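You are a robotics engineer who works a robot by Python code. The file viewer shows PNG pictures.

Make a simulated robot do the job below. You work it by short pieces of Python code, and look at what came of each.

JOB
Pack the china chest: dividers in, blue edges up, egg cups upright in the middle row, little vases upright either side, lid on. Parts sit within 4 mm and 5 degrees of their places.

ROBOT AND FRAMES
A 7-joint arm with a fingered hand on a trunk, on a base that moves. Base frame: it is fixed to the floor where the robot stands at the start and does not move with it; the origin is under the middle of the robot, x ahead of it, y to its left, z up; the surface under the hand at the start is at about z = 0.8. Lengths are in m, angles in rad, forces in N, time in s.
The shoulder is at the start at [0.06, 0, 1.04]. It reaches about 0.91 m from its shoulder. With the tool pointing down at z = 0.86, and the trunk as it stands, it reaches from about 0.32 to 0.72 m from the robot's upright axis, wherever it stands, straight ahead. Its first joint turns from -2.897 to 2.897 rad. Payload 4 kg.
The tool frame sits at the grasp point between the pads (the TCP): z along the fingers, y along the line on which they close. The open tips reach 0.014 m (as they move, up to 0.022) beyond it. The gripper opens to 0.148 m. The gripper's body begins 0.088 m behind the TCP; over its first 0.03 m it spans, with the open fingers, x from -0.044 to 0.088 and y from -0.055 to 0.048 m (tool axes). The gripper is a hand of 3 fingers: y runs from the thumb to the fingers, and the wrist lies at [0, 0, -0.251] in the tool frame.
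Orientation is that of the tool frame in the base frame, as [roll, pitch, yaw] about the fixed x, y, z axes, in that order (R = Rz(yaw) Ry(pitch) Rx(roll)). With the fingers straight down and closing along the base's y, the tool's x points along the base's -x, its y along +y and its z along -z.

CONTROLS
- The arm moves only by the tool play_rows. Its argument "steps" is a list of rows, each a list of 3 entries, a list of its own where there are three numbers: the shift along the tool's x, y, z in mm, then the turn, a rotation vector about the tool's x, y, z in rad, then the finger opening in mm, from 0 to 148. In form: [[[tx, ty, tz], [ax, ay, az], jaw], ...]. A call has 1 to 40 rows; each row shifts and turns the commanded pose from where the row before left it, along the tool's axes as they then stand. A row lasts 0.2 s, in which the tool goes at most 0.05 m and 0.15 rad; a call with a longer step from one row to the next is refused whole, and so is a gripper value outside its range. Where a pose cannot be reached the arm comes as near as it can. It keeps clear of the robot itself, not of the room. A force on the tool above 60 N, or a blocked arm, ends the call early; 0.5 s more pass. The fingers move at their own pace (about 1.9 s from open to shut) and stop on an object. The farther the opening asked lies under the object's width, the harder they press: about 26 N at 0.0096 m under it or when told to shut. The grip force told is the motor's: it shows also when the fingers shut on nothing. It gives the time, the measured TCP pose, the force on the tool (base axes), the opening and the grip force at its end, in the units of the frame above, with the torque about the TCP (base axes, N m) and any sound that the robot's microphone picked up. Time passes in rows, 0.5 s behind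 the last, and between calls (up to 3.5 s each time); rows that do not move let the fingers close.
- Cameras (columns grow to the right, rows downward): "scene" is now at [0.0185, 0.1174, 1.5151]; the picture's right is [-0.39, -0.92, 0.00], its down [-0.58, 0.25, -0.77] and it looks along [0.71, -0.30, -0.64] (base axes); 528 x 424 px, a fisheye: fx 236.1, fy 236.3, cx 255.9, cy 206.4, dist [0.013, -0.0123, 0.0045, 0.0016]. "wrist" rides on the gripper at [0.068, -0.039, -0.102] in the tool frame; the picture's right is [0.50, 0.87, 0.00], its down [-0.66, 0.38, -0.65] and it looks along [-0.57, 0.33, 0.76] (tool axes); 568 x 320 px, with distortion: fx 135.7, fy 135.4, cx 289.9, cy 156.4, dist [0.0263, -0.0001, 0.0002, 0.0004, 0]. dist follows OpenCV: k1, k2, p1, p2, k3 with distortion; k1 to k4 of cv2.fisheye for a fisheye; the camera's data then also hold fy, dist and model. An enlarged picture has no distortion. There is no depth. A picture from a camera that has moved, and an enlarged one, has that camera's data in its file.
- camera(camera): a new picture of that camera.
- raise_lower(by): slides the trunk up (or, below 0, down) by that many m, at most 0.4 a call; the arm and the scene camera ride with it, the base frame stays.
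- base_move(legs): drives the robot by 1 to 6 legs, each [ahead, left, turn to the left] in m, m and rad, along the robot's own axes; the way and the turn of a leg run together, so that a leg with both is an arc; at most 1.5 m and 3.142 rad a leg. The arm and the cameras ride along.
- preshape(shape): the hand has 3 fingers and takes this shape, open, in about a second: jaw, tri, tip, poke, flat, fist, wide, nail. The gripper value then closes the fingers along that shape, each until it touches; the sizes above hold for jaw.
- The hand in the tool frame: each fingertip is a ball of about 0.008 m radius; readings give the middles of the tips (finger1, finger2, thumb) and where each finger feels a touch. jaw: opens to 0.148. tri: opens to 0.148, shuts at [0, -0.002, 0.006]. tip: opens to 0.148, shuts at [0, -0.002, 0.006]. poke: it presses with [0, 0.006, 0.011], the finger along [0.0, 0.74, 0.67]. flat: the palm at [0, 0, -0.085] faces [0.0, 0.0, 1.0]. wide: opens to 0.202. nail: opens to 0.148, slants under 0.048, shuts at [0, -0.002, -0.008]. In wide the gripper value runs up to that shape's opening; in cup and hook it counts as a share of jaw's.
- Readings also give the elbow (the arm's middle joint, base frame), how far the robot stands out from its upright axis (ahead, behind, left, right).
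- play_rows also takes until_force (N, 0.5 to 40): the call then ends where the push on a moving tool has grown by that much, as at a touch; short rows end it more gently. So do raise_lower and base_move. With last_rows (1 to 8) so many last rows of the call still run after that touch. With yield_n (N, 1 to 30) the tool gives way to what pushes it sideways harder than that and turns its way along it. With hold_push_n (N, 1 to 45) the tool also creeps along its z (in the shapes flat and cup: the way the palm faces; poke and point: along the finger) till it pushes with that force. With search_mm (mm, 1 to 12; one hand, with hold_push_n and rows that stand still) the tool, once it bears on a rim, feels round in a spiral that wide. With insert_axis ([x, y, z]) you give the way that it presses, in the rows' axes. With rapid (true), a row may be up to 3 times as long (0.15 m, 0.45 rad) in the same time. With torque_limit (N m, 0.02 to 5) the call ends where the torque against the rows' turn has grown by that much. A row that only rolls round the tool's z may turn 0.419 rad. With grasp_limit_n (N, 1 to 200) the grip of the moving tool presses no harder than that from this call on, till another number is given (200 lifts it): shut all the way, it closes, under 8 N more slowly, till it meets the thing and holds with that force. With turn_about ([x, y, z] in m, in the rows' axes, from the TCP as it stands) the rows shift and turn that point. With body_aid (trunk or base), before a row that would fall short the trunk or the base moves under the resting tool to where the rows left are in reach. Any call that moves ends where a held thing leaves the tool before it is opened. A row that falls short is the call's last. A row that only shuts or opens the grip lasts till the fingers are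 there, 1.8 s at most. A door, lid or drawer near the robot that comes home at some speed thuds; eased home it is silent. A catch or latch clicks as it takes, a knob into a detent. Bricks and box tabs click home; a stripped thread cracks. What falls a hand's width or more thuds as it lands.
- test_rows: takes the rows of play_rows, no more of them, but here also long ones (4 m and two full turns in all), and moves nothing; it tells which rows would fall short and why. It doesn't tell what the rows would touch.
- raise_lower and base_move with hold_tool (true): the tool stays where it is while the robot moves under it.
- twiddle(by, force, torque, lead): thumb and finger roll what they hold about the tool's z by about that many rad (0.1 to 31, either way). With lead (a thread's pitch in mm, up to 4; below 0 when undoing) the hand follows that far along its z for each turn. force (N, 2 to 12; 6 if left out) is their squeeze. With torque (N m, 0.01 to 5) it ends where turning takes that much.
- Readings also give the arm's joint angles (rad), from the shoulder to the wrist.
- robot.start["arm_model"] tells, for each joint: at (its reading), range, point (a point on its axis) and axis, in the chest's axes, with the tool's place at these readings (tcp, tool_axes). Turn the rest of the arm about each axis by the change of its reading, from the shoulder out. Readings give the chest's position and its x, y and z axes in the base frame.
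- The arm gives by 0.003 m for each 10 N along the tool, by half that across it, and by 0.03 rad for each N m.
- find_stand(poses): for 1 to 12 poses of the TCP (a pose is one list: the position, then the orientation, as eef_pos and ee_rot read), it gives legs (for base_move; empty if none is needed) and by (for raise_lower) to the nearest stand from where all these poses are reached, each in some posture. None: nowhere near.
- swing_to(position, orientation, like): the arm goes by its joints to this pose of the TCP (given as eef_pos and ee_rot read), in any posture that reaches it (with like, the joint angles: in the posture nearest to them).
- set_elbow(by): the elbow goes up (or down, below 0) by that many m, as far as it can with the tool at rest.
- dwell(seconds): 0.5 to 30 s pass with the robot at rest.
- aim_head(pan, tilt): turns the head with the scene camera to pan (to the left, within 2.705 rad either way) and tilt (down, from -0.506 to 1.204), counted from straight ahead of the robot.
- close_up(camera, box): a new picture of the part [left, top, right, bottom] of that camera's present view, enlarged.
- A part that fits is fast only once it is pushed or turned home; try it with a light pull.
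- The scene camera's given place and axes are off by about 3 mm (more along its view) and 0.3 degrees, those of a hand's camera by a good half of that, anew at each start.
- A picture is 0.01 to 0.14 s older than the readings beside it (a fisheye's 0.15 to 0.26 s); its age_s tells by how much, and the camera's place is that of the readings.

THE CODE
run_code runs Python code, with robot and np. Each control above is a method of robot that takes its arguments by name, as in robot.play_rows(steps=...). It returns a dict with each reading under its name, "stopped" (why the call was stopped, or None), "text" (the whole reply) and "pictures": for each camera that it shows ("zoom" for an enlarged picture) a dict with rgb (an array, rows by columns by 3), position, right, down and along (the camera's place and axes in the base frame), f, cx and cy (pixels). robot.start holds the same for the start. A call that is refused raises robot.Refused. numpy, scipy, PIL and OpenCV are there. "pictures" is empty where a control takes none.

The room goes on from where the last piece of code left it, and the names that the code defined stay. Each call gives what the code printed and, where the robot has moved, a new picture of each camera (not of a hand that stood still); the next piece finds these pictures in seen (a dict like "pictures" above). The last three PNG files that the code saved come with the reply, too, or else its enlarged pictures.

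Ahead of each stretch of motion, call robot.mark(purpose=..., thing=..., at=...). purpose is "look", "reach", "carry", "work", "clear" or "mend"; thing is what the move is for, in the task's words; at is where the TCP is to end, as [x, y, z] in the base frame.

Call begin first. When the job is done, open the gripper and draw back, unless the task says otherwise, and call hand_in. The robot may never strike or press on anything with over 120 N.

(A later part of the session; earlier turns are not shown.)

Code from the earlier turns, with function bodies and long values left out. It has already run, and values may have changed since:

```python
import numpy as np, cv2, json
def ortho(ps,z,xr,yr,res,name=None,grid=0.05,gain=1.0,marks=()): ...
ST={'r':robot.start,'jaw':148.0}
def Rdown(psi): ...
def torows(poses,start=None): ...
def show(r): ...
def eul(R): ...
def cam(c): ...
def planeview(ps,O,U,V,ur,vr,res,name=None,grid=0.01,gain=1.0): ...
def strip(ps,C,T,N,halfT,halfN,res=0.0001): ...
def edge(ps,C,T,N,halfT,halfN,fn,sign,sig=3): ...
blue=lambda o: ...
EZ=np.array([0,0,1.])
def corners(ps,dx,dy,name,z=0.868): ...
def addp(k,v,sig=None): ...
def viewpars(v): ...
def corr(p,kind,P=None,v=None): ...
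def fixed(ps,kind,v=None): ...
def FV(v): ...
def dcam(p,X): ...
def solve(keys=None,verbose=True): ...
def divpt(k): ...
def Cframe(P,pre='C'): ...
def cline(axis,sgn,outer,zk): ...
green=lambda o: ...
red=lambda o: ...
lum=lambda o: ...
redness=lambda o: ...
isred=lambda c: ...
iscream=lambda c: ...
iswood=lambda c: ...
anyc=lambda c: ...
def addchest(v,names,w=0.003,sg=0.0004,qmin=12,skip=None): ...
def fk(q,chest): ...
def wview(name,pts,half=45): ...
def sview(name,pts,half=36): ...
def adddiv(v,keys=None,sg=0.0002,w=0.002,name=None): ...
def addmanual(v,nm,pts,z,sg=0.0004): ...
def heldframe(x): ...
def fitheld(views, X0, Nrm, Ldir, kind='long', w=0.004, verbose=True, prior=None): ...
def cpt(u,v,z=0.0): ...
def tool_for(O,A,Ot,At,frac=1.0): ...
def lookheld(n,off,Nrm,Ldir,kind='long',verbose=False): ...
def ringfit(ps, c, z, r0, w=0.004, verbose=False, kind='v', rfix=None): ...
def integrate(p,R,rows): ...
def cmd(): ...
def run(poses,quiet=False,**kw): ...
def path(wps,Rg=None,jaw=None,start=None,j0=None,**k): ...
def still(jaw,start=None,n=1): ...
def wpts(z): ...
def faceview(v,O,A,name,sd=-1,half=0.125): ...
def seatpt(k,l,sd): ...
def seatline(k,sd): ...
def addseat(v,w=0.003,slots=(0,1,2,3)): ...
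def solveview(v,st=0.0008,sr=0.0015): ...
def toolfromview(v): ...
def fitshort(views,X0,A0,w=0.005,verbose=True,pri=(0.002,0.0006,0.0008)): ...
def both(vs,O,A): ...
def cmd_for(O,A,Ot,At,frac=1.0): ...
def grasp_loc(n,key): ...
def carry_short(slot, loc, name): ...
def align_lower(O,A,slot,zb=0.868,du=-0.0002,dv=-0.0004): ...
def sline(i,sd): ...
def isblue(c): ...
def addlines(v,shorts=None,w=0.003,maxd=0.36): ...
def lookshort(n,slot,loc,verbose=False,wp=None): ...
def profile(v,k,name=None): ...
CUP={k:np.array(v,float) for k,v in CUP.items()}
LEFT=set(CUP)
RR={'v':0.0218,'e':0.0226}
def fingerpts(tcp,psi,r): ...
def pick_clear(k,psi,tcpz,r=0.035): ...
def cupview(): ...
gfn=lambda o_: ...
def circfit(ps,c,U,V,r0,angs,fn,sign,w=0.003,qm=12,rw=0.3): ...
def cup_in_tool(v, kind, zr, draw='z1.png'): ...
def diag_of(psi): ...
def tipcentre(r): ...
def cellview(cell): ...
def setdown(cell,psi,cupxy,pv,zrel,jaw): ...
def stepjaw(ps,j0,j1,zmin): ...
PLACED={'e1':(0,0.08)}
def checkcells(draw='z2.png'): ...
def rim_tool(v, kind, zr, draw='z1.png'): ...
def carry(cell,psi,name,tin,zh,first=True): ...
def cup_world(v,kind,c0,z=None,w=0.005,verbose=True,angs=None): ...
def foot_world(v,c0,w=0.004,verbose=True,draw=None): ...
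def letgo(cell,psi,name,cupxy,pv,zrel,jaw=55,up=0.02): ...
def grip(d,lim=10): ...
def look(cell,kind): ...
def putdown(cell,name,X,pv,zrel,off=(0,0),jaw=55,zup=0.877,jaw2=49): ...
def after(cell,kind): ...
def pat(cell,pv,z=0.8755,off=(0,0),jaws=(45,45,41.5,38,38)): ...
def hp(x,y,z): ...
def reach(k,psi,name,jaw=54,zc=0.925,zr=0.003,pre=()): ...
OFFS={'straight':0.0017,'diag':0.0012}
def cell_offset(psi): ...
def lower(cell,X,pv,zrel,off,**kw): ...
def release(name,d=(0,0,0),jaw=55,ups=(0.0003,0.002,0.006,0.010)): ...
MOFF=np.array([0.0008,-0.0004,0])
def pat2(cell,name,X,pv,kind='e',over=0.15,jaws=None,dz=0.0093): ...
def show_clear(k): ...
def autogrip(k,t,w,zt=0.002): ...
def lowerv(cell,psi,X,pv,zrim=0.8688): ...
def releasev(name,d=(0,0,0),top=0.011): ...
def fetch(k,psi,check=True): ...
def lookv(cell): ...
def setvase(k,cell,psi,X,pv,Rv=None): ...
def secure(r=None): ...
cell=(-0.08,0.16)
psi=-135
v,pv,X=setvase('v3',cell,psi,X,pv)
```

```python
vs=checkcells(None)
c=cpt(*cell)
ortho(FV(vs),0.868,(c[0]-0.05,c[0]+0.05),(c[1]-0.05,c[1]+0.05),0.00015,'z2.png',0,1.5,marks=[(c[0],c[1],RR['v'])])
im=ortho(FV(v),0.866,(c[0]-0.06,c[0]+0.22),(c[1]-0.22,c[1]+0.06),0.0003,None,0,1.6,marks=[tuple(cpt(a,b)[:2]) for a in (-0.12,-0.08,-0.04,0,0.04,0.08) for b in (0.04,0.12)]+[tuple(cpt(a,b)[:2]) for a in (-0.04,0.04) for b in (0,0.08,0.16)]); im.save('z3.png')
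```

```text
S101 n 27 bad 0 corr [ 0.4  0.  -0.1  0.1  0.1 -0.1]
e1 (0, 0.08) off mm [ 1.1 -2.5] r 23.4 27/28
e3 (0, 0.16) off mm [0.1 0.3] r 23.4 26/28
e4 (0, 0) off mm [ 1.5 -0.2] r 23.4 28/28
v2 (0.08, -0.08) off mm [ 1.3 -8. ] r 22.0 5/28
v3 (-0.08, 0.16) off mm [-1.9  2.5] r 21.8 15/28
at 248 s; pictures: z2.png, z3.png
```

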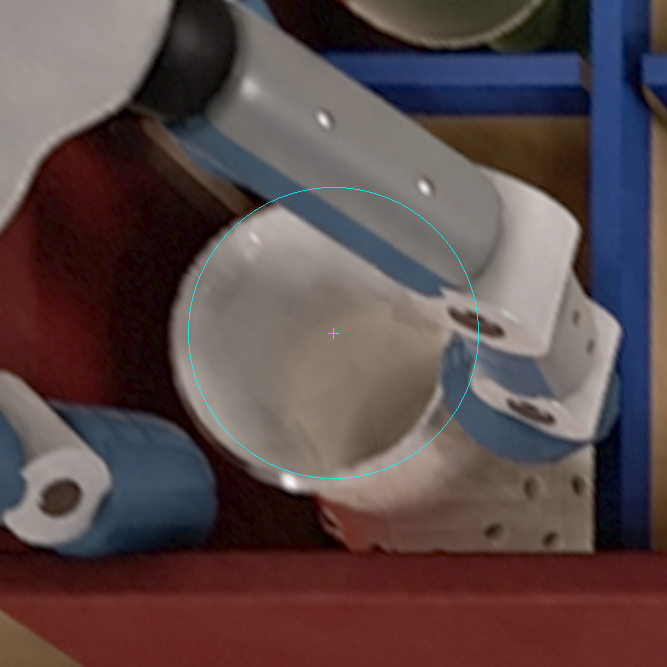

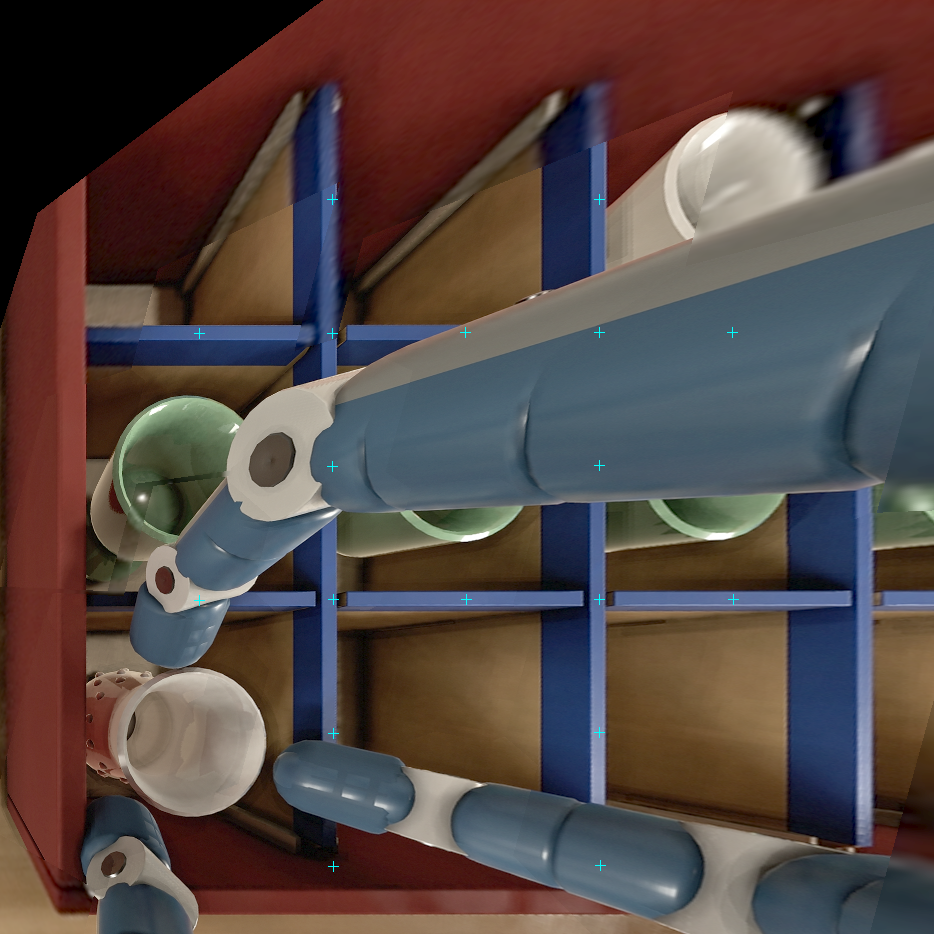

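```python
Xt=c+np.array([-0.002,0.0027,0.868]); pvt=pv+np.array([0.0001,-0.0014,0])
def pat3(cell,name,X,pv,kind='v',jaws=(42,38),dz=0.009):
    c=cpt(*cell); p,R=cmd(); off=p-pv-R@MOFF; e=np.r_[(X-c)[:2],0]; zt=(0.8645 if kind=='e' else 0.868)+dz
    robot.mark(purpose='mend',thing=name,at=[c[0],c[1],zt]); j0=ST['jaw']
    P=lambda f,z: c+e*f+EZ*z+off
    return run([(P(0.8,zt+0.0008),R,j0),(P(0.5,zt),R,jaws[0]),(P(0.2,zt),R,jaws[0]),(P(0,zt),R,jaws[1]),(P(0,zt),R,jaws[1])])
r=pat3(cell,'little vase',Xt,pvt)
v,pv,X=after(cell,'v')
vs=checkcells(None)
ortho(FV(vs),0.868,(c[0]-0.05,c[0]+0.05),(c[1]-0.05,c[1]+0.05),0.00015,'z2.png',0,1.5,marks=[(c[0],c[1],RR['v'])])
```

```text
t 249.7 pos [0.3455 0.484  0.8756] psi -2.3516 zaxis [ 0.0025 -0.0011 -1.    ] F [-0.9, 0.5, 1.9] T [0.04, -0.01, -0.02] gap 0.0397 grip 4.7 stopped None
    touch: [[0.0178, 0.0107, 0.0089], [-0.0169, 0.0107, 0.0085], [0.0025, -0.0221, 0.0082]] | joints allow a turn about the tool's z of: [1.571, -5.411]
    err mm [ 2.1 -0.7 -1.4] [-0.6 -2.   2. ]
W102 17 cam in tool [ 0.068  -0.0395 -0.103 ]
W102 n 13 bad 0 corr [-0.1  1.1 -0.1 -0.5  0.  -0.4]
W102 rim [0.3444 0.4846 0.868 ] r 22.1 30/45
W102 rim [0.3444 0.4845 0.868 ] r 22.1 30/45
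tool [0.3446 0.4836 0.8778] rim off [ 0.7 -0.8] foot off None tips [ 0.2 -1.6 25.6]
S103 n 28 bad 0 corr [ 0.4 -0.  -0.1  0.1  0.1 -0.1]
e1 (0, 0.08) off mm [ 1.1 -2.5] r 23.4 28/28
e2 (0, -0.08) off mm [ 1.4 -1.6] r 22.8 8/28
e3 (0, 0.16) off mm [0.7 0.4] r 23.0 27/28
e4 (0, 0) off mm [ 1.5 -0.1] r 23.4 28/28
v1 (0.08, 0) off mm [0.6 1.2] r 22.1 11/28
v3 (-0.08, 0.16) off mm [ 0.7 -0.5] r 21.9 11/28
at 250 s; pictures: scene, wrist, z1.png, z2.png
```

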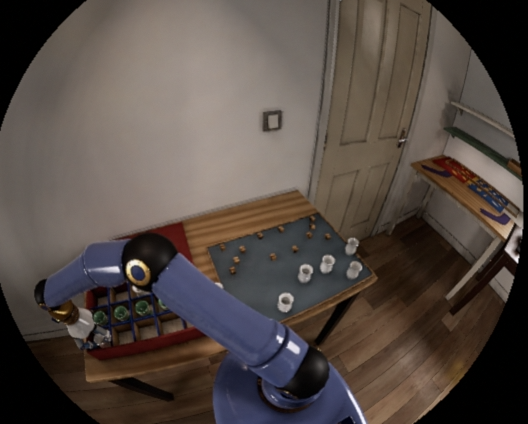

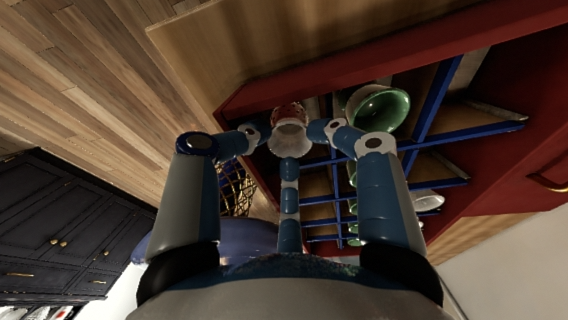

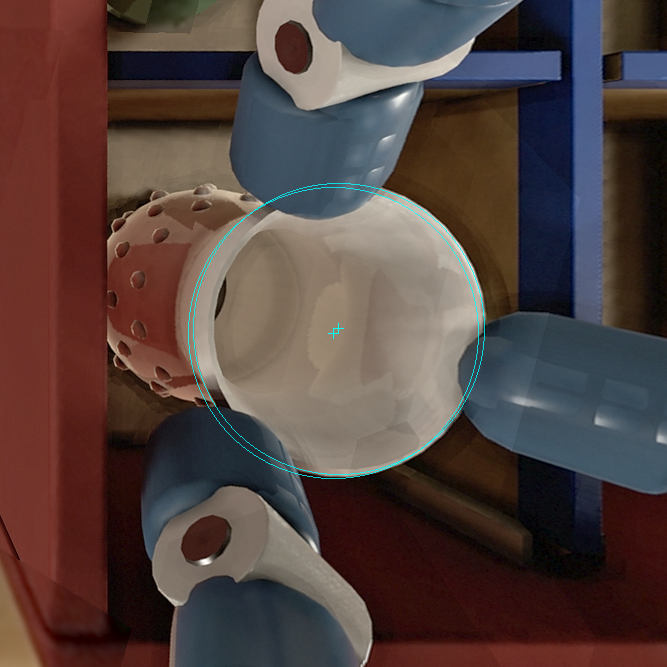

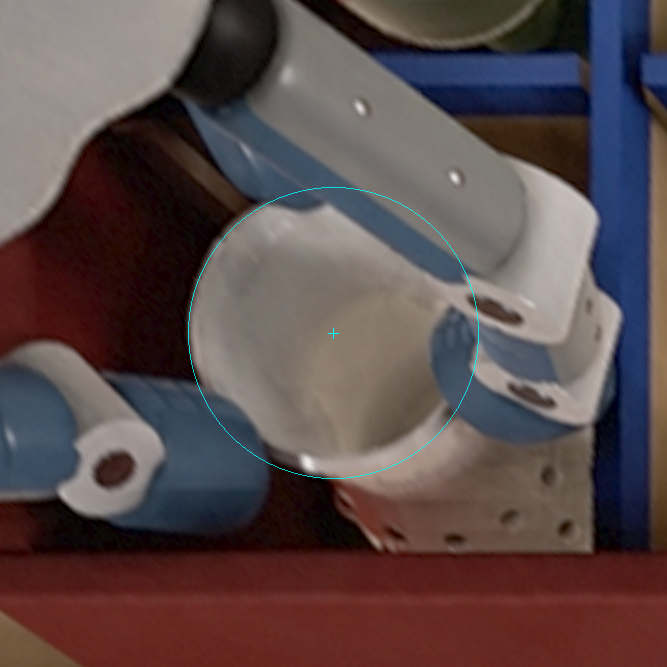

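```python
def reach(k,psi,name,jaw=54,zc=0.925,zr=0.003,pre=()):
    g=np.r_[CUP[k][:2],CUP[k][2]+zr]
    robot.mark(purpose='reach',thing=name,at=g.tolist())
    p,R=cmd(); pre=[(p+EZ*h,R,j) for h,j in pre]; st=(pre[-1][0],R) if pre else (p,R); j0=pre[-1][2] if pre else ST['jaw']
    L=np.linalg.norm((g-p)[:2])+0.11
    ps=path([[p[0],p[1],zc],[g[0],g[1],zc],g],Rdown(np.radians(psi)),jaw,start=st,rad=[0.028,0.035],turn=(0.03/L,1-0.04/L),v0=0.008,v1=0.006,acc=0.016)
    ps=pre+stepjaw(ps,j0,jaw,0.905)
    tt=robot.test_rows(steps=torows(ps,cmd()))['text'].split('\n')[0]; assert tt.startswith('every'),tt
    return run(ps)
def fetch(k,psi,check=True,pre=()):
    r=reach(k,psi,'little vase',zr=0.003,pre=pre)
    assert not r['stopped'] and not any(l.startswith('touch') for l in r['text'].split('\n')),r['text']
    if check: checkcells('z2.png')
    w=cupview(); t=rim_tool(w,'v',0.003)
    assert np.linalg.norm((t-MOFF)[:2])<0.0065 and -0.003<t[2]<0.008,t
    return autogrip(k,t,w,zt=0.0025)
show_clear('v4'); OFFS['diag']=0.0006
t=fetch('v4',-90,pre=((0.0003,43),(0.002,43))); secure()
cell=(-0.08,-0.16); psi=-45; print(cell_offset(psi))
r=carry(cell,psi,'little vase',np.array([0.0004,0.0006,0]),0.879)
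v,pv,X=lookv(cell)
```

```text
v4 [ 0.3652 -0.2248  0.868 ] -180:49 -165:38 -150:28 -135:21 -120:19 -105:21 -90:28 -75:38 -60:49 -45:38 -30:28 -15:21 0:19 15:21 30:28 45:38 60:49
t 254.8 pos [ 0.3606 -0.2266  0.8699] psi -1.5716 zaxis [-0.0046  0.003  -1.    ] F [-0.4, -1.0, 0.3] T [0.01, -0.02, 0.03] gap 0.0539 grip 0.1 stopped None
    joints allow a turn about the tool's z of: [4.538, -3.316]
    err mm [-4.6 -1.8 -1.1] [ 3.   4.6 -0.8]
S104 n 44 bad 0 corr [ 0.1  0.2  0.1  0.2 -0.  -0.2]
e1 (0, 0.08) off mm [ 1.1 -2.4] r 23.4 28/28
e2 (0, -0.08) off mm [ 1.4 -2. ] r 23.3 28/28
e3 (0, 0.16) off mm [0.1 0.4] r 23.4 25/28
e4 (0, 0) off mm [1.4 0. ] r 23.4 28/28
e5 (0, -0.16) off mm [-1.   0.4] r 23.2 27/28
v1 (0.08, 0) off mm [0.4 1.4] r 22.0 28/28
v2 (0.08, -0.08) off mm [-0.3  0.6] r 22.0 28/28
v3 (-0.08, 0.16) off mm [ 0.4 -0.4] r 22.0 27/28
W105 7 cam in tool [ 0.0685 -0.0379 -0.1014]
rim (by radius) in tool [-1.1  3.7  5.5] r 21.38 38/38 world [ 0.3653 -0.2276  0.8644]
grip shift [ 3.5 -1.7 -1.2] zest 3.7
t 256.5 pos [ 0.365  -0.2269  0.8685] psi -1.5716 zaxis [-0.0026  0.001  -1.    ] F [-1.1, -0.2, 0.2] T [0.01, -0.03, 0.05] gap 0.0357 grip 7.1 stopped None
    touch: [[0.0175, 0.0112, 0.0041], [-0.017, 0.01, 0.0034], [0.0017, -0.0195, 0.0039]] | joints allow a turn about the tool's z of: [4.538, -3.316]
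    err mm [-3.  -0.2 -1.2] [ 0.6  1.9 -0.7]
['fingertips: [[0.0228, 0.0123, 0.0067], [-0.0225, 0.0118, 0.0049], [0.0002, -0.0241, 0.0062]]']
W106 7 cam in tool [ 0.0686 -0.0369 -0.1022]
rim (by radius) in tool [0.1 1.6 3. ] r 21.69 33/38 world [ 0.3688 -0.2266  0.8664]
(array([0.00027117, 0.00107174]), np.float64(0.025171844980627953))
rim in tool [-0.4  2.   3. ] r 21.46 26/38 world [ 0.3692 -0.2271  0.8664]
foot in tool [ 3.5  1.5 49. ] r 20.62 14/29 world [ 0.3686 -0.2233  0.8204]
touch above tips by 2.1
[-0.0006 -0.0006  0.    ]
t 260.4 pos [0.3441 0.1653 0.8786] psi -0.7886 zaxis [-0.0033 -0.0018 -1.    ] F [0.2, -0.4, -0.9] T [-0.01, 0.04, -0.04] gap 0.0357 grip 6.7 stopped None
    touch: [[0.0174, 0.0108, 0.0048], [-0.0161, 0.0122, 0.0048], [0.0023, -0.018, 0.0033]] | joints allow a turn about the tool's z of: [4.363, -2.443]
    err mm [ 0.6  1.3 -0.4] [-1.8  3.2 -5. ]
W107 17 cam in tool [ 0.0671 -0.0383 -0.1028]
W107 n 15 bad 0 corr [ 0.2 -1.1  0.5 -0.3  1.3 -0.1]
rim (by radius) in tool [1.9 2.2 0.1] r 22.1 36/38 world [0.3452 0.1684 0.8787]
rim in tool [2.  2.2 0.1] r 21.91 28/38 world [0.3452 0.1685 0.8787]
foot in tool [ 1.9  2.8 46.1] r 21.48 15/29 world [0.3456 0.1688 0.8327]
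tool by view [0.345  0.1655 0.8788] rim off [0.9 3.1] belly off [1.4 3.5] rim z 0.8787 tips [ 1.   2.  24.9] tip z [5.8 4.5 5. ]
at 260 s; pictures: scene, wrist, z2.png, z1.png
```

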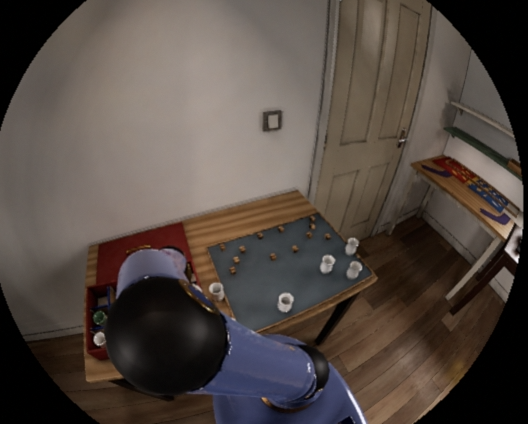

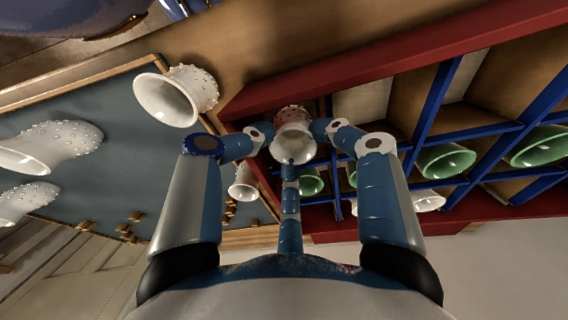

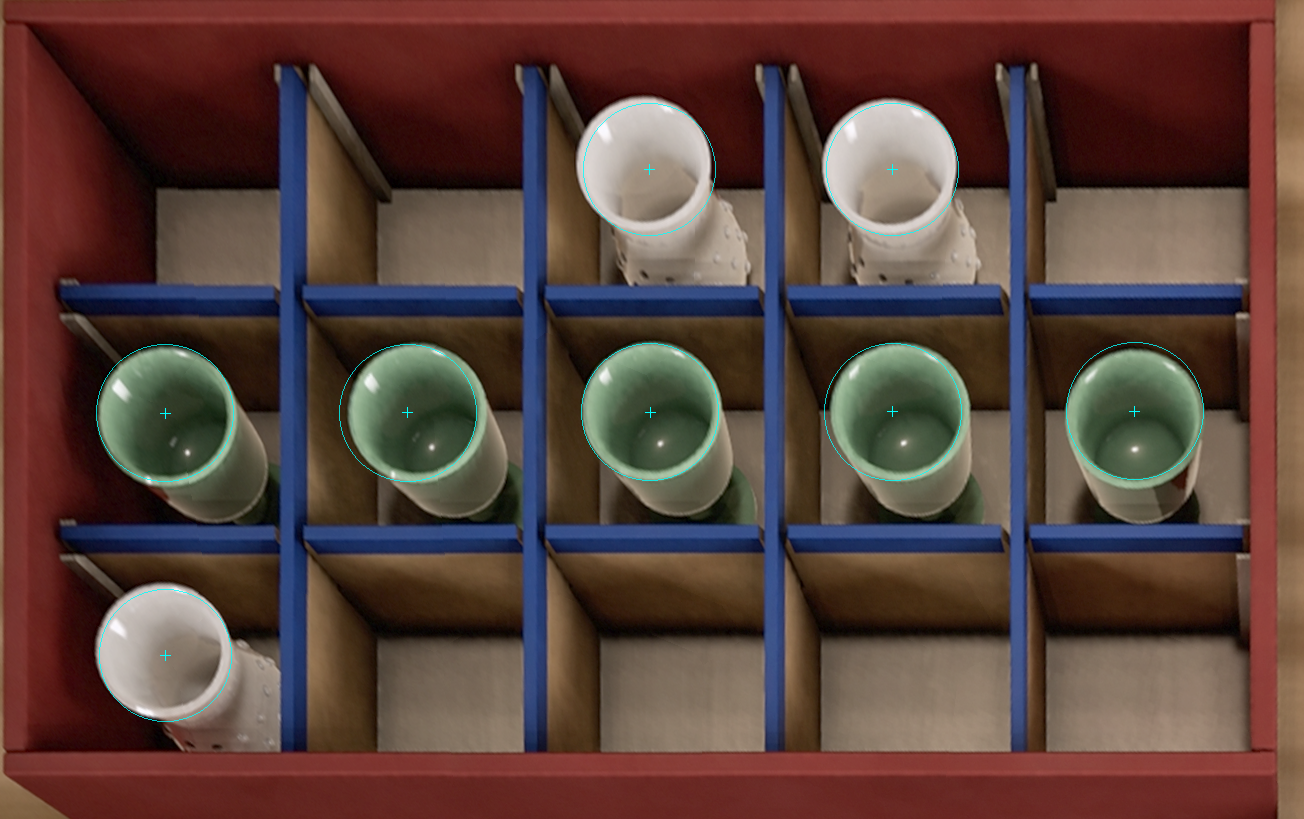

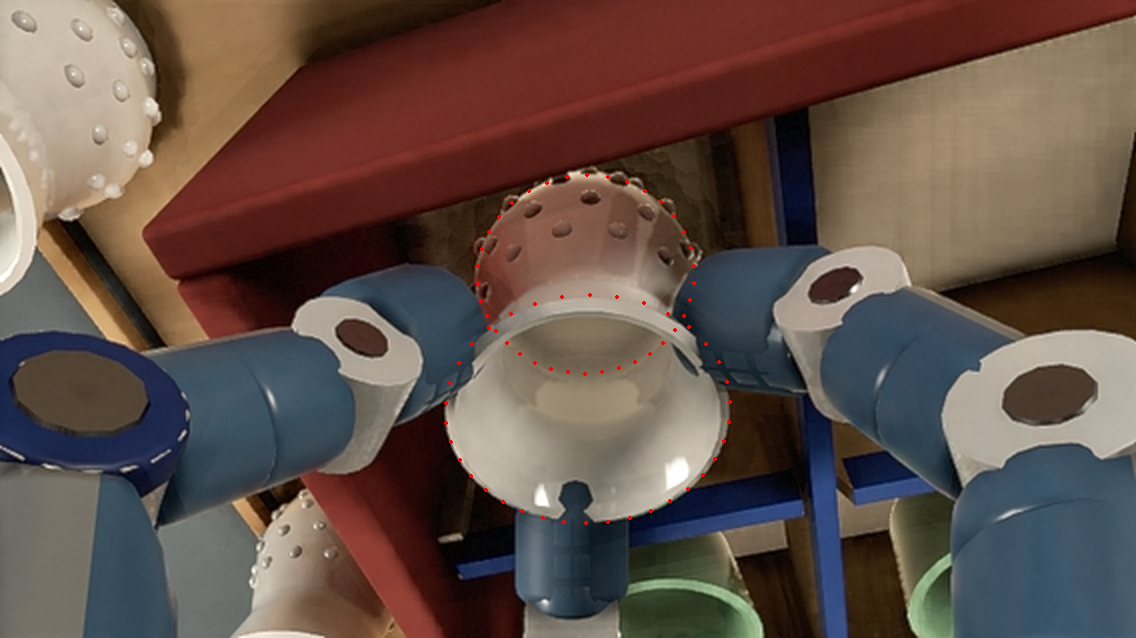

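```python
v,pv,X=setvase('v4',cell,psi,X,pv)
```

```text
shift [ -1.8  -3.9 -10.4]
t 261.3 pos [0.3418 0.16   0.8691] psi -0.7886 zaxis [-0.0033 -0.0018 -1.    ] F [0.9, 0.3, -1.4] T [0.01, 0.04, -0.02] gap 0.0356 grip 7.2 stopped None
    touch: [[0.0184, 0.0111, 0.0055], [-0.0159, 0.0117, 0.0041], [0.0025, -0.0182, 0.0028]] | joints allow a turn about the tool's z of: [4.363, -2.443]
    err mm [-0.1 -0.3  0.5] [-1.6  2.8 -4.3]
W108 17 cam in tool [ 0.0678 -0.0388 -0.1008]
W108 n 13 bad 0 corr [ 1.5  0.6  0.2 -0.4  0.9 -0.3]
left [0.1 0.3 0. ] rim z 0.8684
t 263.4 pos [0.3416 0.1604 0.8807] psi -0.7886 zaxis [-1.8e-03 -4.0e-04 -1.0e+00] F [0.2, -0.7, 0.2] T [-0.01, 0.01, 0.01] gap 0.0466 grip 0.1 stopped None
    joints allow a turn about the tool's z of: [4.363, -2.443]
    err mm [-0.3  0.2  1.1] [ 0.1  0.9 -3.6]
W109 17 cam in tool [ 0.0669 -0.0377 -0.1015]
W109 n 19 bad 0 corr [ 0.1  0.1 -0.3 -1.5  0.8 -0.3]
W109 rim [0.3438 0.1652 0.868 ] r 20.9 28/45
W109 rim [0.3436 0.1655 0.868 ] r 21.3 38/45
tool [0.3431 0.1606 0.8807] rim off [-0.6  0.2] foot off None tips [ 1.3  0.7 30. ]
at 263 s; pictures: scene, wrist, z1.png
```

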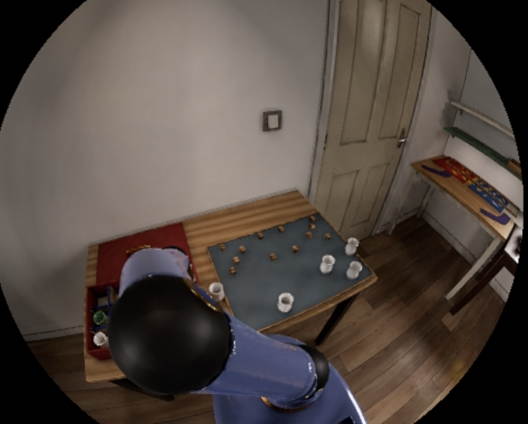

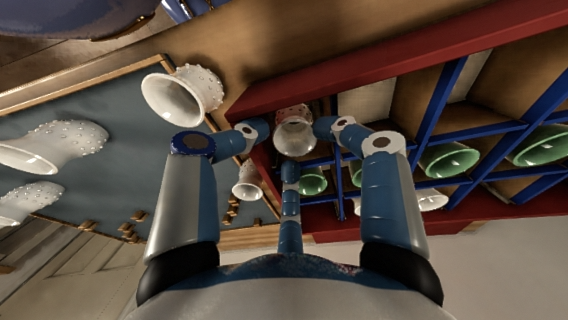

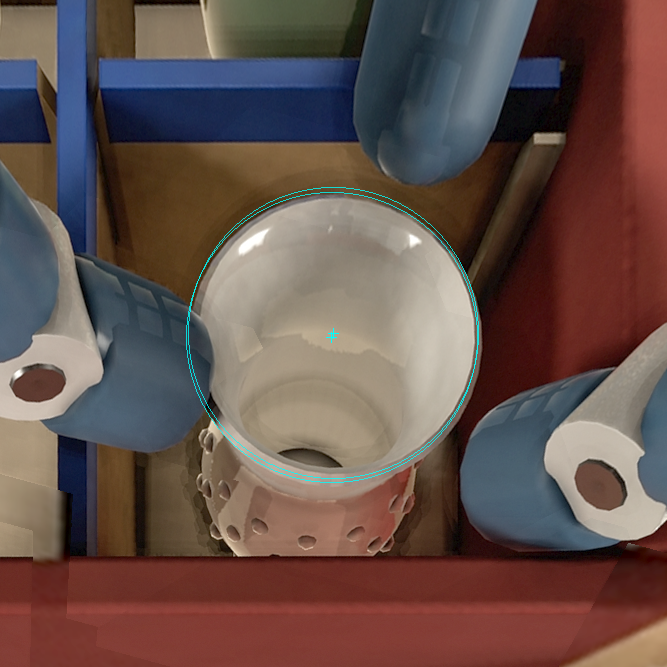

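```python
show_clear('v5')
t=fetch('v5',0); secure()
cell=(0.08,-0.16); psi=45; print(cell_offset(psi))
tin=np.r_[0.5*(t[:2]+tipcentre(ST['r'])[0]),0]
r=carry(cell,psi,'little vase',tin,0.879)
v,pv,X=lookv(cell)
```

```text
v5 [ 0.3652 -0.3194  0.868 ] -180:29 -165:26 -150:28 -135:34 -120:44 -105:54 -90:47 -75:37 -60:29 -45:26 -30:28 -15:34 0:44 15:54 30:47 45:37 60:29
t 267.1 pos [ 0.3645 -0.3181  0.8696] psi 0.0026 zaxis [-0.002   0.0016 -1.    ] F [0.0, 0.0, -0.3] T [0.01, -0.04, 0.0] gap 0.0531 grip 0.0 stopped None
    joints allow a turn about the tool's z of: [6.283, -1.571]
    err mm [-0.7  1.3 -1.4] [1.6 2.  2.6]
S110 n 44 bad 0 corr [ 0.1  0.1  0.2  0.2 -0.  -0.3]
e1 (0, 0.08) off mm [ 1.1 -2.4] r 23.4 28/28
e2 (0, -0.08) off mm [ 1.1 -2.1] r 23.3 28/28
e3 (0, 0.16) off mm [0.  0.4] r 23.5 25/28
e4 (0, 0) off mm [1.4 0. ] r 23.4 28/28
e5 (0, -0.16) off mm [-1.5  0.3] r 23.2 28/28
v1 (0.08, 0) off mm [0.5 1.4] r 22.0 28/28
v2 (0.08, -0.08) off mm [-0.5  0.6] r 22.0 28/28
v3 (-0.08, 0.16) off mm [ 0.5 -0.3] r 22.0 27/28
v4 (-0.08, -0.16) off mm [-1.5 -0.8] r 22.0 28/28
W111 7 cam in tool [ 0.0678 -0.0389 -0.102 ]
rim (by radius) in tool [-2.2 -1.   4.9] r 21.48 36/38 world [ 0.367  -0.3189  0.8651]
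grip shift [ 2.6 -0.5 -0.9] zest 3.4
t 268.7 pos [ 0.3673 -0.3188  0.8702] psi 0.0026 zaxis [-0.002   0.0016 -1.    ] F [-0.3, 0.7, -0.9] T [-0.02, 0.0, -0.02] gap 0.0383 grip 10.1 stopped None
    touch: [[0.0162, 0.0101, 0.0051], [-0.0168, 0.0102, 0.0042], [0.0011, -0.0209, 0.0024]] | joints allow a turn about the tool's z of: [6.283, -1.571]
    err mm [-0.4  0.9  0.3] [1.4 1.7 2.2]
['fingertips: [[0.0211, 0.0134, 0.005], [-0.0226, 0.0115, 0.005], [-0.0004, -0.0262, 0.0045]]']
W112 7 cam in tool [ 0.0674 -0.0395 -0.1019]
rim (by radius) in tool [-1.2  1.   3.5] r 21.58 34/38 world [ 0.3693 -0.3184  0.867 ]
(array([-0.00017898, -0.00068351]), np.float64(0.02551744771981891))
rim in tool [-1.1  1.   3.5] r 21.88 29/38 world [ 0.3692 -0.3184  0.867 ]
foot in tool [ 0.5 -1.  49.5] r 21.43 11/29 world [ 0.3676 -0.3204  0.821 ]
touch above tips by 0.9
[ 0.0006 -0.0006  0.    ]
t 273.0 pos [0.5045 0.1612 0.8773] psi 0.7806 zaxis [ 1.8e-03 -4.0e-04 -1.0e+00] F [0.3, 0.2, -0.8] T [0.04, 0.0, -0.02] gap 0.0382 grip 9.8 stopped None
    touch: [[0.0167, 0.0096, 0.0038], [-0.0159, 0.0108, 0.0046], [0.001, -0.0208, 0.004]] | joints allow a turn about the tool's z of: [5.76, -1.745]
    err mm [-0.  -3.2 -1.7] [-0.4 -1.8 -6.7]
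W113 17 cam in tool [ 0.0662 -0.0381 -0.1027]
W113 n 9 bad 0 corr [ 0.  -0.6  0.1  0.2  0.1 -0.8]
rim (by radius) in tool [ 0.9 -0.6  0.1] r 22.09 33/38 world [0.5048 0.1619 0.8779]
rim in tool [ 0.8 -0.1  0.1] r 21.42 25/38 world [0.5044 0.1623 0.8779]
foot in tool [ 0.3 -0.9 46.1] r 21.6 12/29 world [0.5054 0.1621 0.8319]
tool by view [0.5049 0.1629 0.878 ] rim off [ 0.5 -3.7] belly off [ 1.1 -3.5] rim z 0.8779 tips [ 0.  -0.7 25.5] tip z [5.4 4.7 4.5]
at 273 s; pictures: scene, wrist, z2.png, z1.png
```

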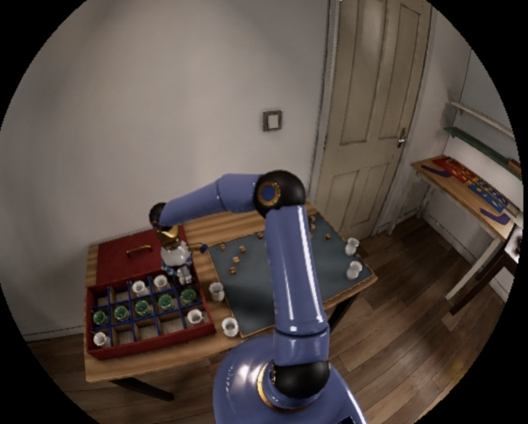

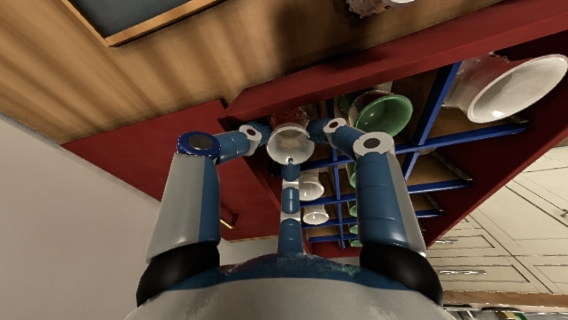

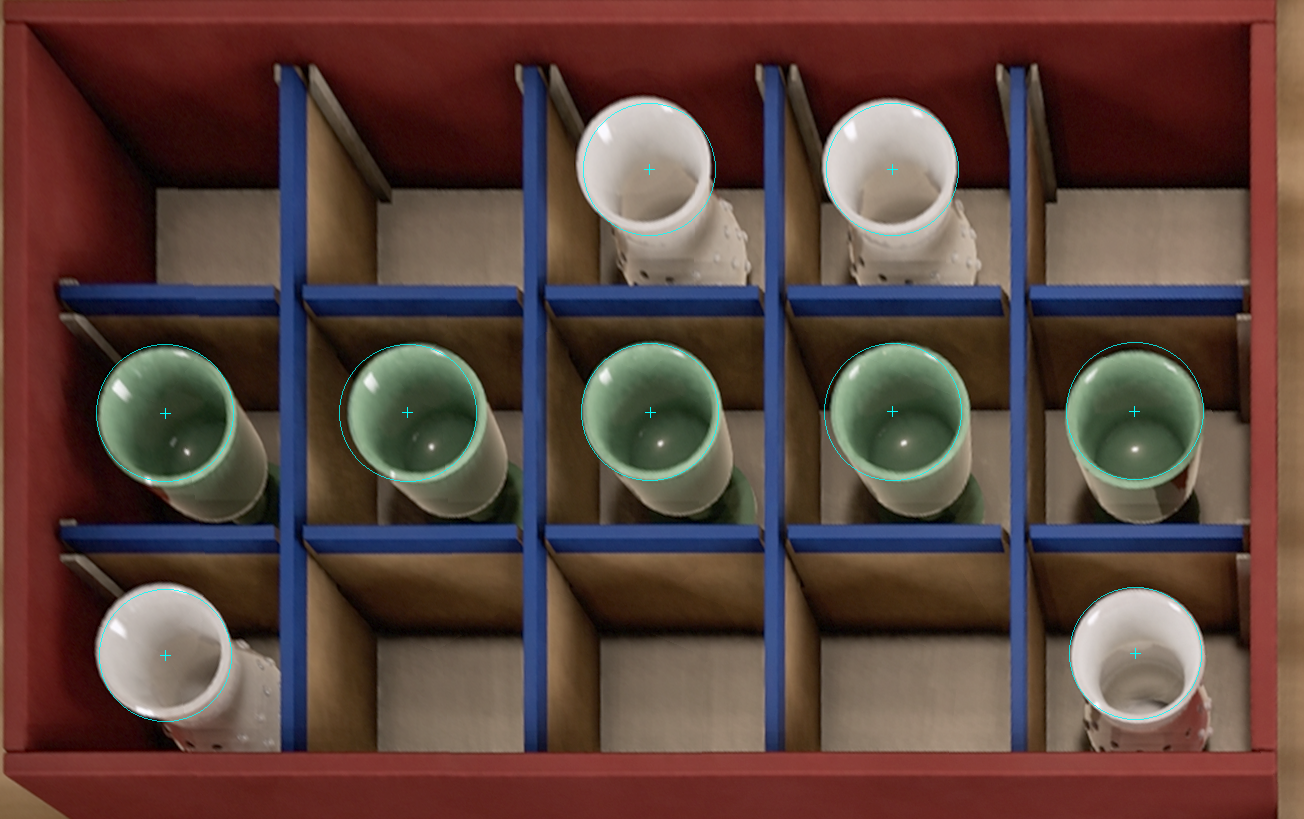

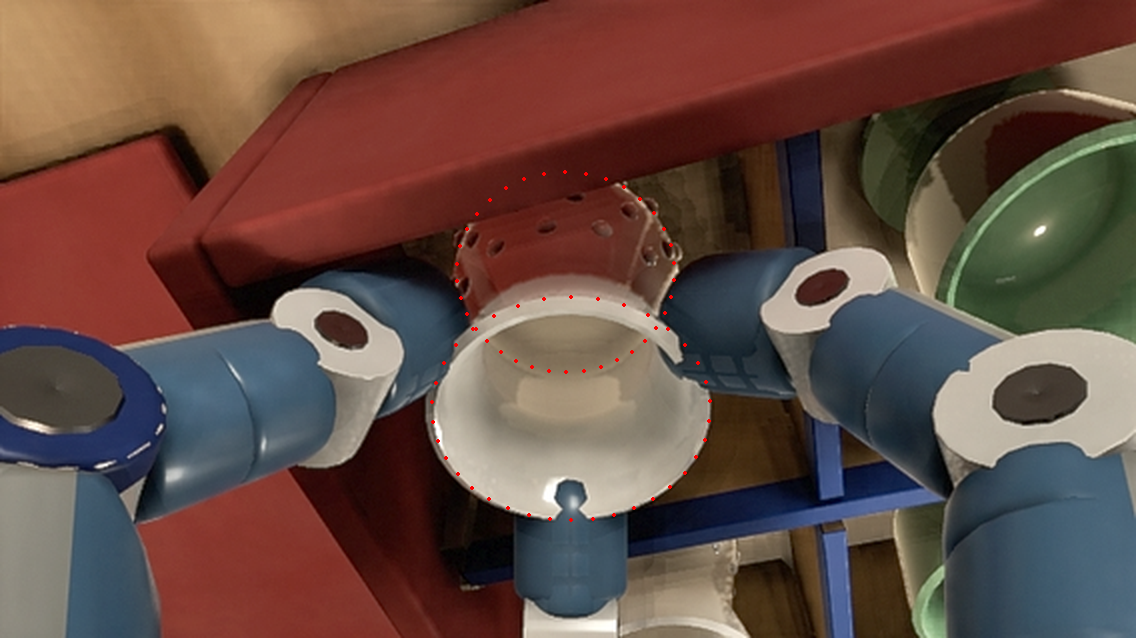

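```python
v,pv,X=setvase('v5',cell,psi,X,pv)
```

```text
shift [-0.2  3.  -9.6]
t 273.8 pos [0.5034 0.1664 0.8691] psi 0.7796 zaxis [ 0.0011 -0.0011 -1.    ] F [-0.2, 0.0, -0.3] T [-0.01, -0.04, 0.01] gap 0.0382 grip 9.8 stopped None
    touch: [[0.0173, 0.01, 0.004], [-0.0171, 0.0102, 0.0035], [0.0009, -0.0215, 0.0036]] | joints allow a turn about the tool's z of: [5.76, -1.745]
    err mm [-0.9 -0.5 -0.1] [-1.1 -0.8 -6.7]
W114 17 cam in tool [ 0.0655 -0.0398 -0.1014]
W114 n 10 bad 0 corr [ 1.1 -0.6 -1.2 -1.   1.  -1.1]
left [ 0.3 -1.   0. ] rim z 0.8694
t 275.9 pos [0.5065 0.1676 0.8788] psi 0.7796 zaxis [ 1.8e-03 -4.0e-04 -1.0e+00] F [0.8, 0.3, -0.1] T [0.04, 0.02, 0.0] gap 0.0466 grip 0.0 stopped None
    joints allow a turn about the tool's z of: [5.76, -1.745]
    err mm [ 2.3  0.8 -0.3] [-0.2 -1.4 -5.7]
W115 17 cam in tool [ 0.0678 -0.039  -0.1018]
W115 n 14 bad 0 corr [ 1.   0.2 -0.7  0.4  0.9  0.1]
W115 rim [0.5022 0.1689 0.868 ] r 21.3 41/45
W115 rim [0.5022 0.1688 0.868 ] r 21.3 39/45
tool [0.5054 0.1679 0.8796] rim off [-2.   3.2] foot off None tips [-0.9  0.3 31.2]
at 276 s; pictures: scene, wrist, z1.png
```

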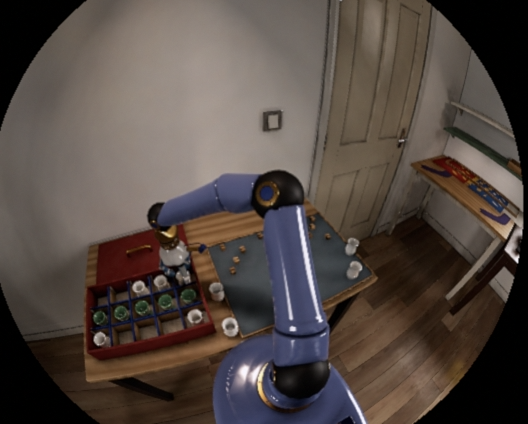

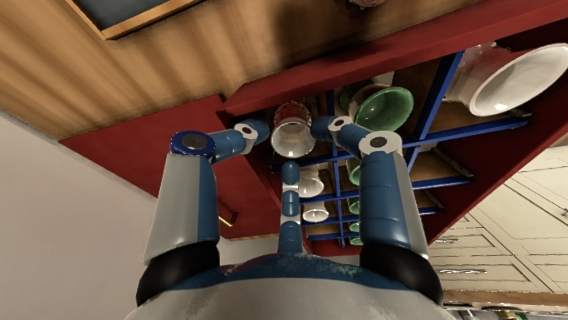

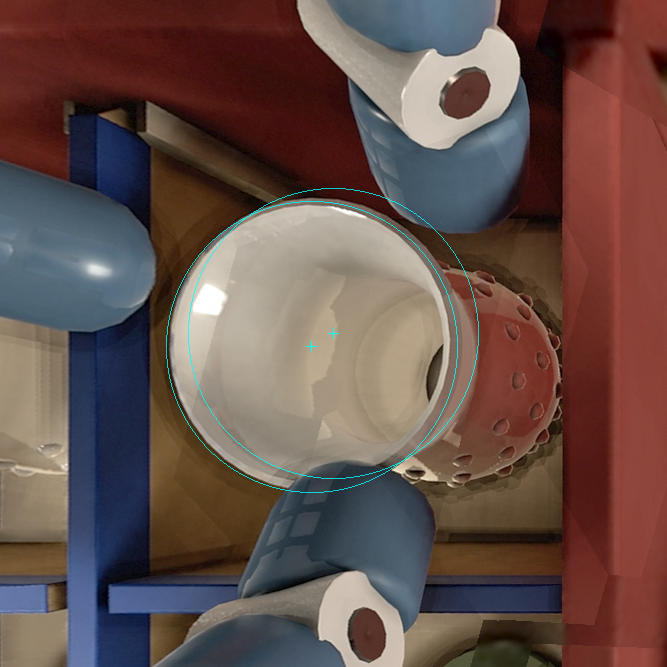

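```python
vs=checkcells(None); c=cpt(*cell)
ortho(FV(vs),0.868,(c[0]-0.05,c[0]+0.05),(c[1]-0.05,c[1]+0.05),0.00015,'z2.png',0,1.5,marks=[(c[0],c[1],RR['v'])])
```

```text
S116 n 42 bad 0 corr [ 0.1  0.2  0.   0.1 -0.  -0.2]
e1 (0, 0.08) off mm [ 1.1 -2.4] r 23.4 28/28
e2 (0, -0.08) off mm [ 1.  -2.1] r 23.3 27/28
e3 (0, 0.16) off mm [0.  0.3] r 23.5 27/28
e4 (0, 0) off mm [1.5 0. ] r 23.4 28/28
e5 (0, -0.16) off mm [-1.9  0.2] r 23.5 24/28
v1 (0.08, 0) off mm [0.4 1.4] r 22.0 28/28
v2 (0.08, -0.08) off mm [-0.5  0.6] r 22.0 23/28
v3 (-0.08, 0.16) off mm [ 0.5 -0.4] r 22.0 27/28
v4 (-0.08, -0.16) off mm [-1.5 -0.8] r 22.0 28/28
v5 (0.08, -0.16) off mm [-2.4  2.1] r 21.8 12/28
at 276 s; pictures: z2.png
```

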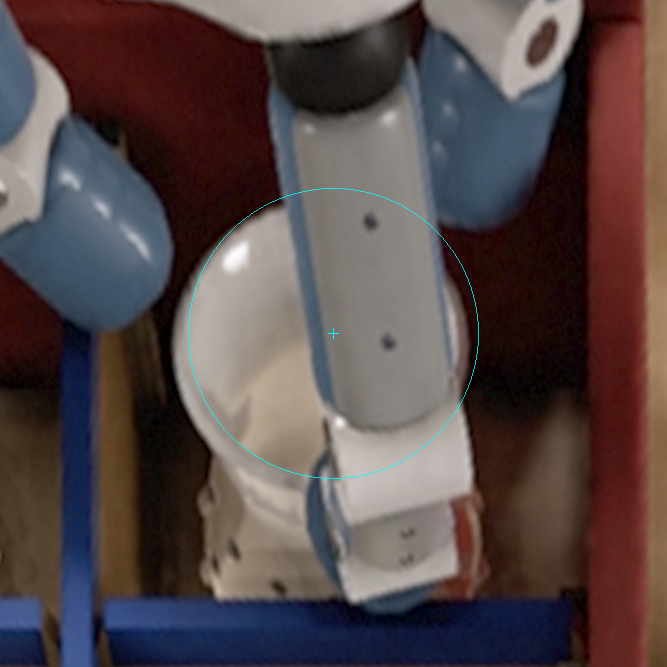

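```python
Xt=c+np.array([-0.0022,0.0026,0.868]); pvt=pv+np.array([-0.0002,-0.0005,0])
r=pat3(cell,'little vase',Xt,pvt)
v,pv,X=after(cell,'v')
vs=checkcells(None)
ortho(FV(vs),0.868,(c[0]-0.05,c[0]+0.05),(c[1]-0.05,c[1]+0.05),0.00015,'z2.png',0,1.5,marks=[(c[0],c[1],RR['v'])])
```

```text
t 277.1 pos [0.5047 0.1676 0.8763] psi 0.7796 zaxis [ 1.8e-03 -4.0e-04 -1.0e+00] F [-0.4, 0.4, 2.3] T [0.03, 0.06, 0.01] gap 0.0404 grip 5.1 stopped None
    touch: [[0.018, 0.0116, 0.0084], [-0.0189, 0.0106, 0.0088], [0.0023, -0.0207, 0.0092]] | joints allow a turn about the tool's z of: [5.76, -1.745]
    err mm [ 0.8  1.6 -0.1] [-0.2 -1.2 -4.8]
W117 17 cam in tool [ 0.068  -0.0373 -0.1031]
W117 n 12 bad 0 corr [-0.6 -0.2 -0.2 -0.1 -0.3 -0.2]
W117 rim [0.5028 0.1689 0.868 ] r 21.4 27/45
W117 rim [0.5028 0.1689 0.868 ] r 21.4 30/45
tool [0.5038 0.1683 0.8777] rim off [-1.5  3.3] foot off None tips [ 0.5 -0.1 25.6]
S118 n 42 bad 0 corr [ 0.2  0.1  0.1  0.2 -0.  -0.2]
e1 (0, 0.08) off mm [ 1.  -2.4] r 23.4 28/28
e2 (0, -0.08) off mm [ 1.  -2.1] r 23.3 27/28
e3 (0, 0.16) off mm [-0.1  0.4] r 23.4 25/28
e4 (0, 0) off mm [ 1.4 -0. ] r 23.4 28/28
e5 (0, -0.16) off mm [-2.   0.2] r 23.5 23/28
v1 (0.08, 0) off mm [0.4 1.4] r 22.0 27/28
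v2 (0.08, -0.08) off mm [-0.5  0.6] r 22.0 25/28
v3 (-0.08, 0.16) off mm [ 0.5 -0.4] r 22.0 27/28
v4 (-0.08, -0.16) off mm [-1.5 -0.9] r 22.0 28/28
v5 (0.08, -0.16) off mm [-3.3  2. ] r 21.6 7/28
at 277 s; pictures: scene, wrist, z1.png, z2.png
```

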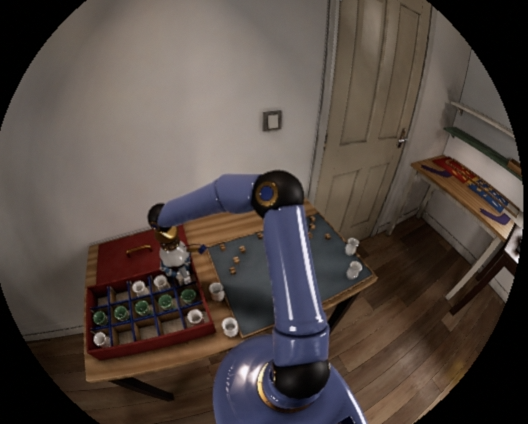

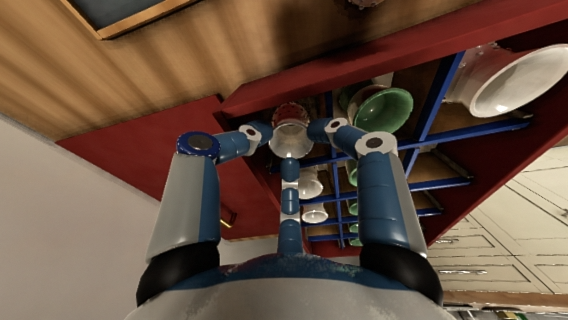

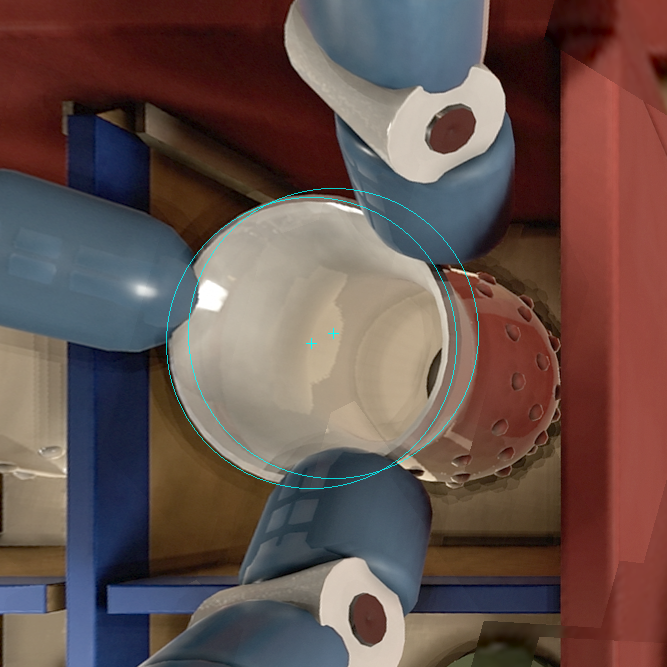

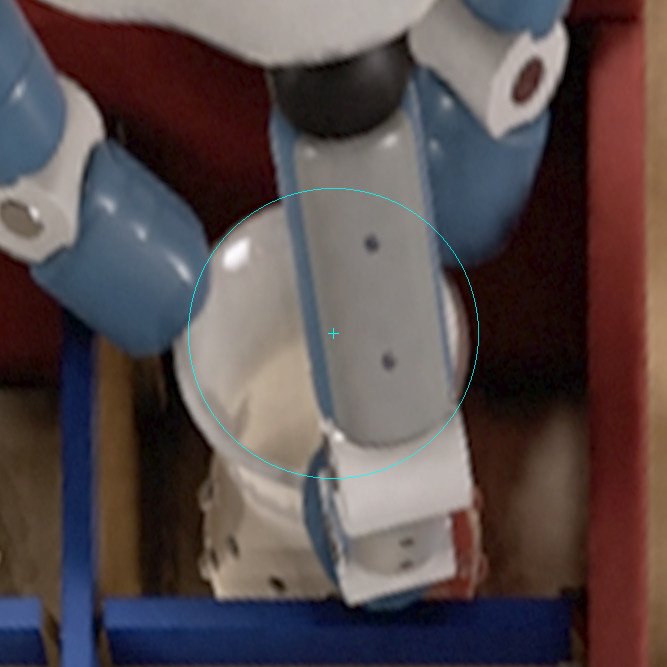

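```python
p,R=cmd(); d=np.array([0.0044,-0.0053,0])
robot.mark(purpose='mend',thing='little vase',at=(pv+d).tolist())
r=run([(p,R,41.5),(p+d*0.35,R,41.5),(p+d*0.65,R,41.5),(p+d*0.85,R,41.5),(p+d,R,41.5)])
v,pv,X=after(cell,'v')
vs=checkcells(None)
ortho(FV(vs),0.868,(c[0]-0.05,c[0]+0.05),(c[1]-0.05,c[1]+0.05),0.00015,'z2.png',0,1.5,marks=[(c[0],c[1],RR['v'])])
```

```text
t 278.6 pos [0.5078 0.1607 0.8777] psi 0.7806 zaxis [ 1.1e-03  3.0e-04 -1.0e+00] F [-1.0, 1.5, 4.2] T [0.07, 0.05, 0.03] gap 0.0415 grip 0.1 stopped None
    touch: [[0.0185, 0.0102, 0.0077], [-0.0177, 0.0108, 0.0083], -] | joints allow a turn about the tool's z of: [5.76, -1.745]
    err mm [-0.5 -0.   1.3] [ 0.5 -0.5 -3.8]
W119 17 cam in tool [ 0.0674 -0.0392 -0.1011]
W119 n 9 bad 0 corr [ 0.8  0.9 -0.6 -0.1  0.9  0.2]
W119 rim [0.5066 0.1651 0.868 ] r 21.5 26/45
W119 rim [0.5067 0.165  0.868 ] r 21.5 27/45
tool [0.5079 0.1618 0.8784] rim off [ 2.4 -0.6] foot off None tips [ 0.9 -0.6 27. ]
S120 n 42 bad 0 corr [ 0.1  0.2  0.1  0.2 -0.  -0.2]
e1 (0, 0.08) off mm [ 1.1 -2.4] r 23.4 28/28
e2 (0, -0.08) off mm [ 1.  -2.2] r 23.3 27/28
e3 (0, 0.16) off mm [-0.1  0.4] r 23.5 27/28
e4 (0, 0) off mm [ 1.4 -0. ] r 23.4 28/28
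e5 (0, -0.16) off mm [-1.9  0.1] r 23.5 26/28
v1 (0.08, 0) off mm [0.4 1.4] r 22.0 27/28
v2 (0.08, -0.08) off mm [-0.5  0.5] r 22.0 28/28
v3 (-0.08, 0.16) off mm [ 0.4 -0.3] r 22.0 27/28
v4 (-0.08, -0.16) off mm [-1.6 -0.9] r 22.0 28/28
v5 (0.08, -0.16) off mm [ 2.4 -3.6] r 21.9 8/28
at 279 s; pictures: scene, wrist, z1.png, z2.png
```

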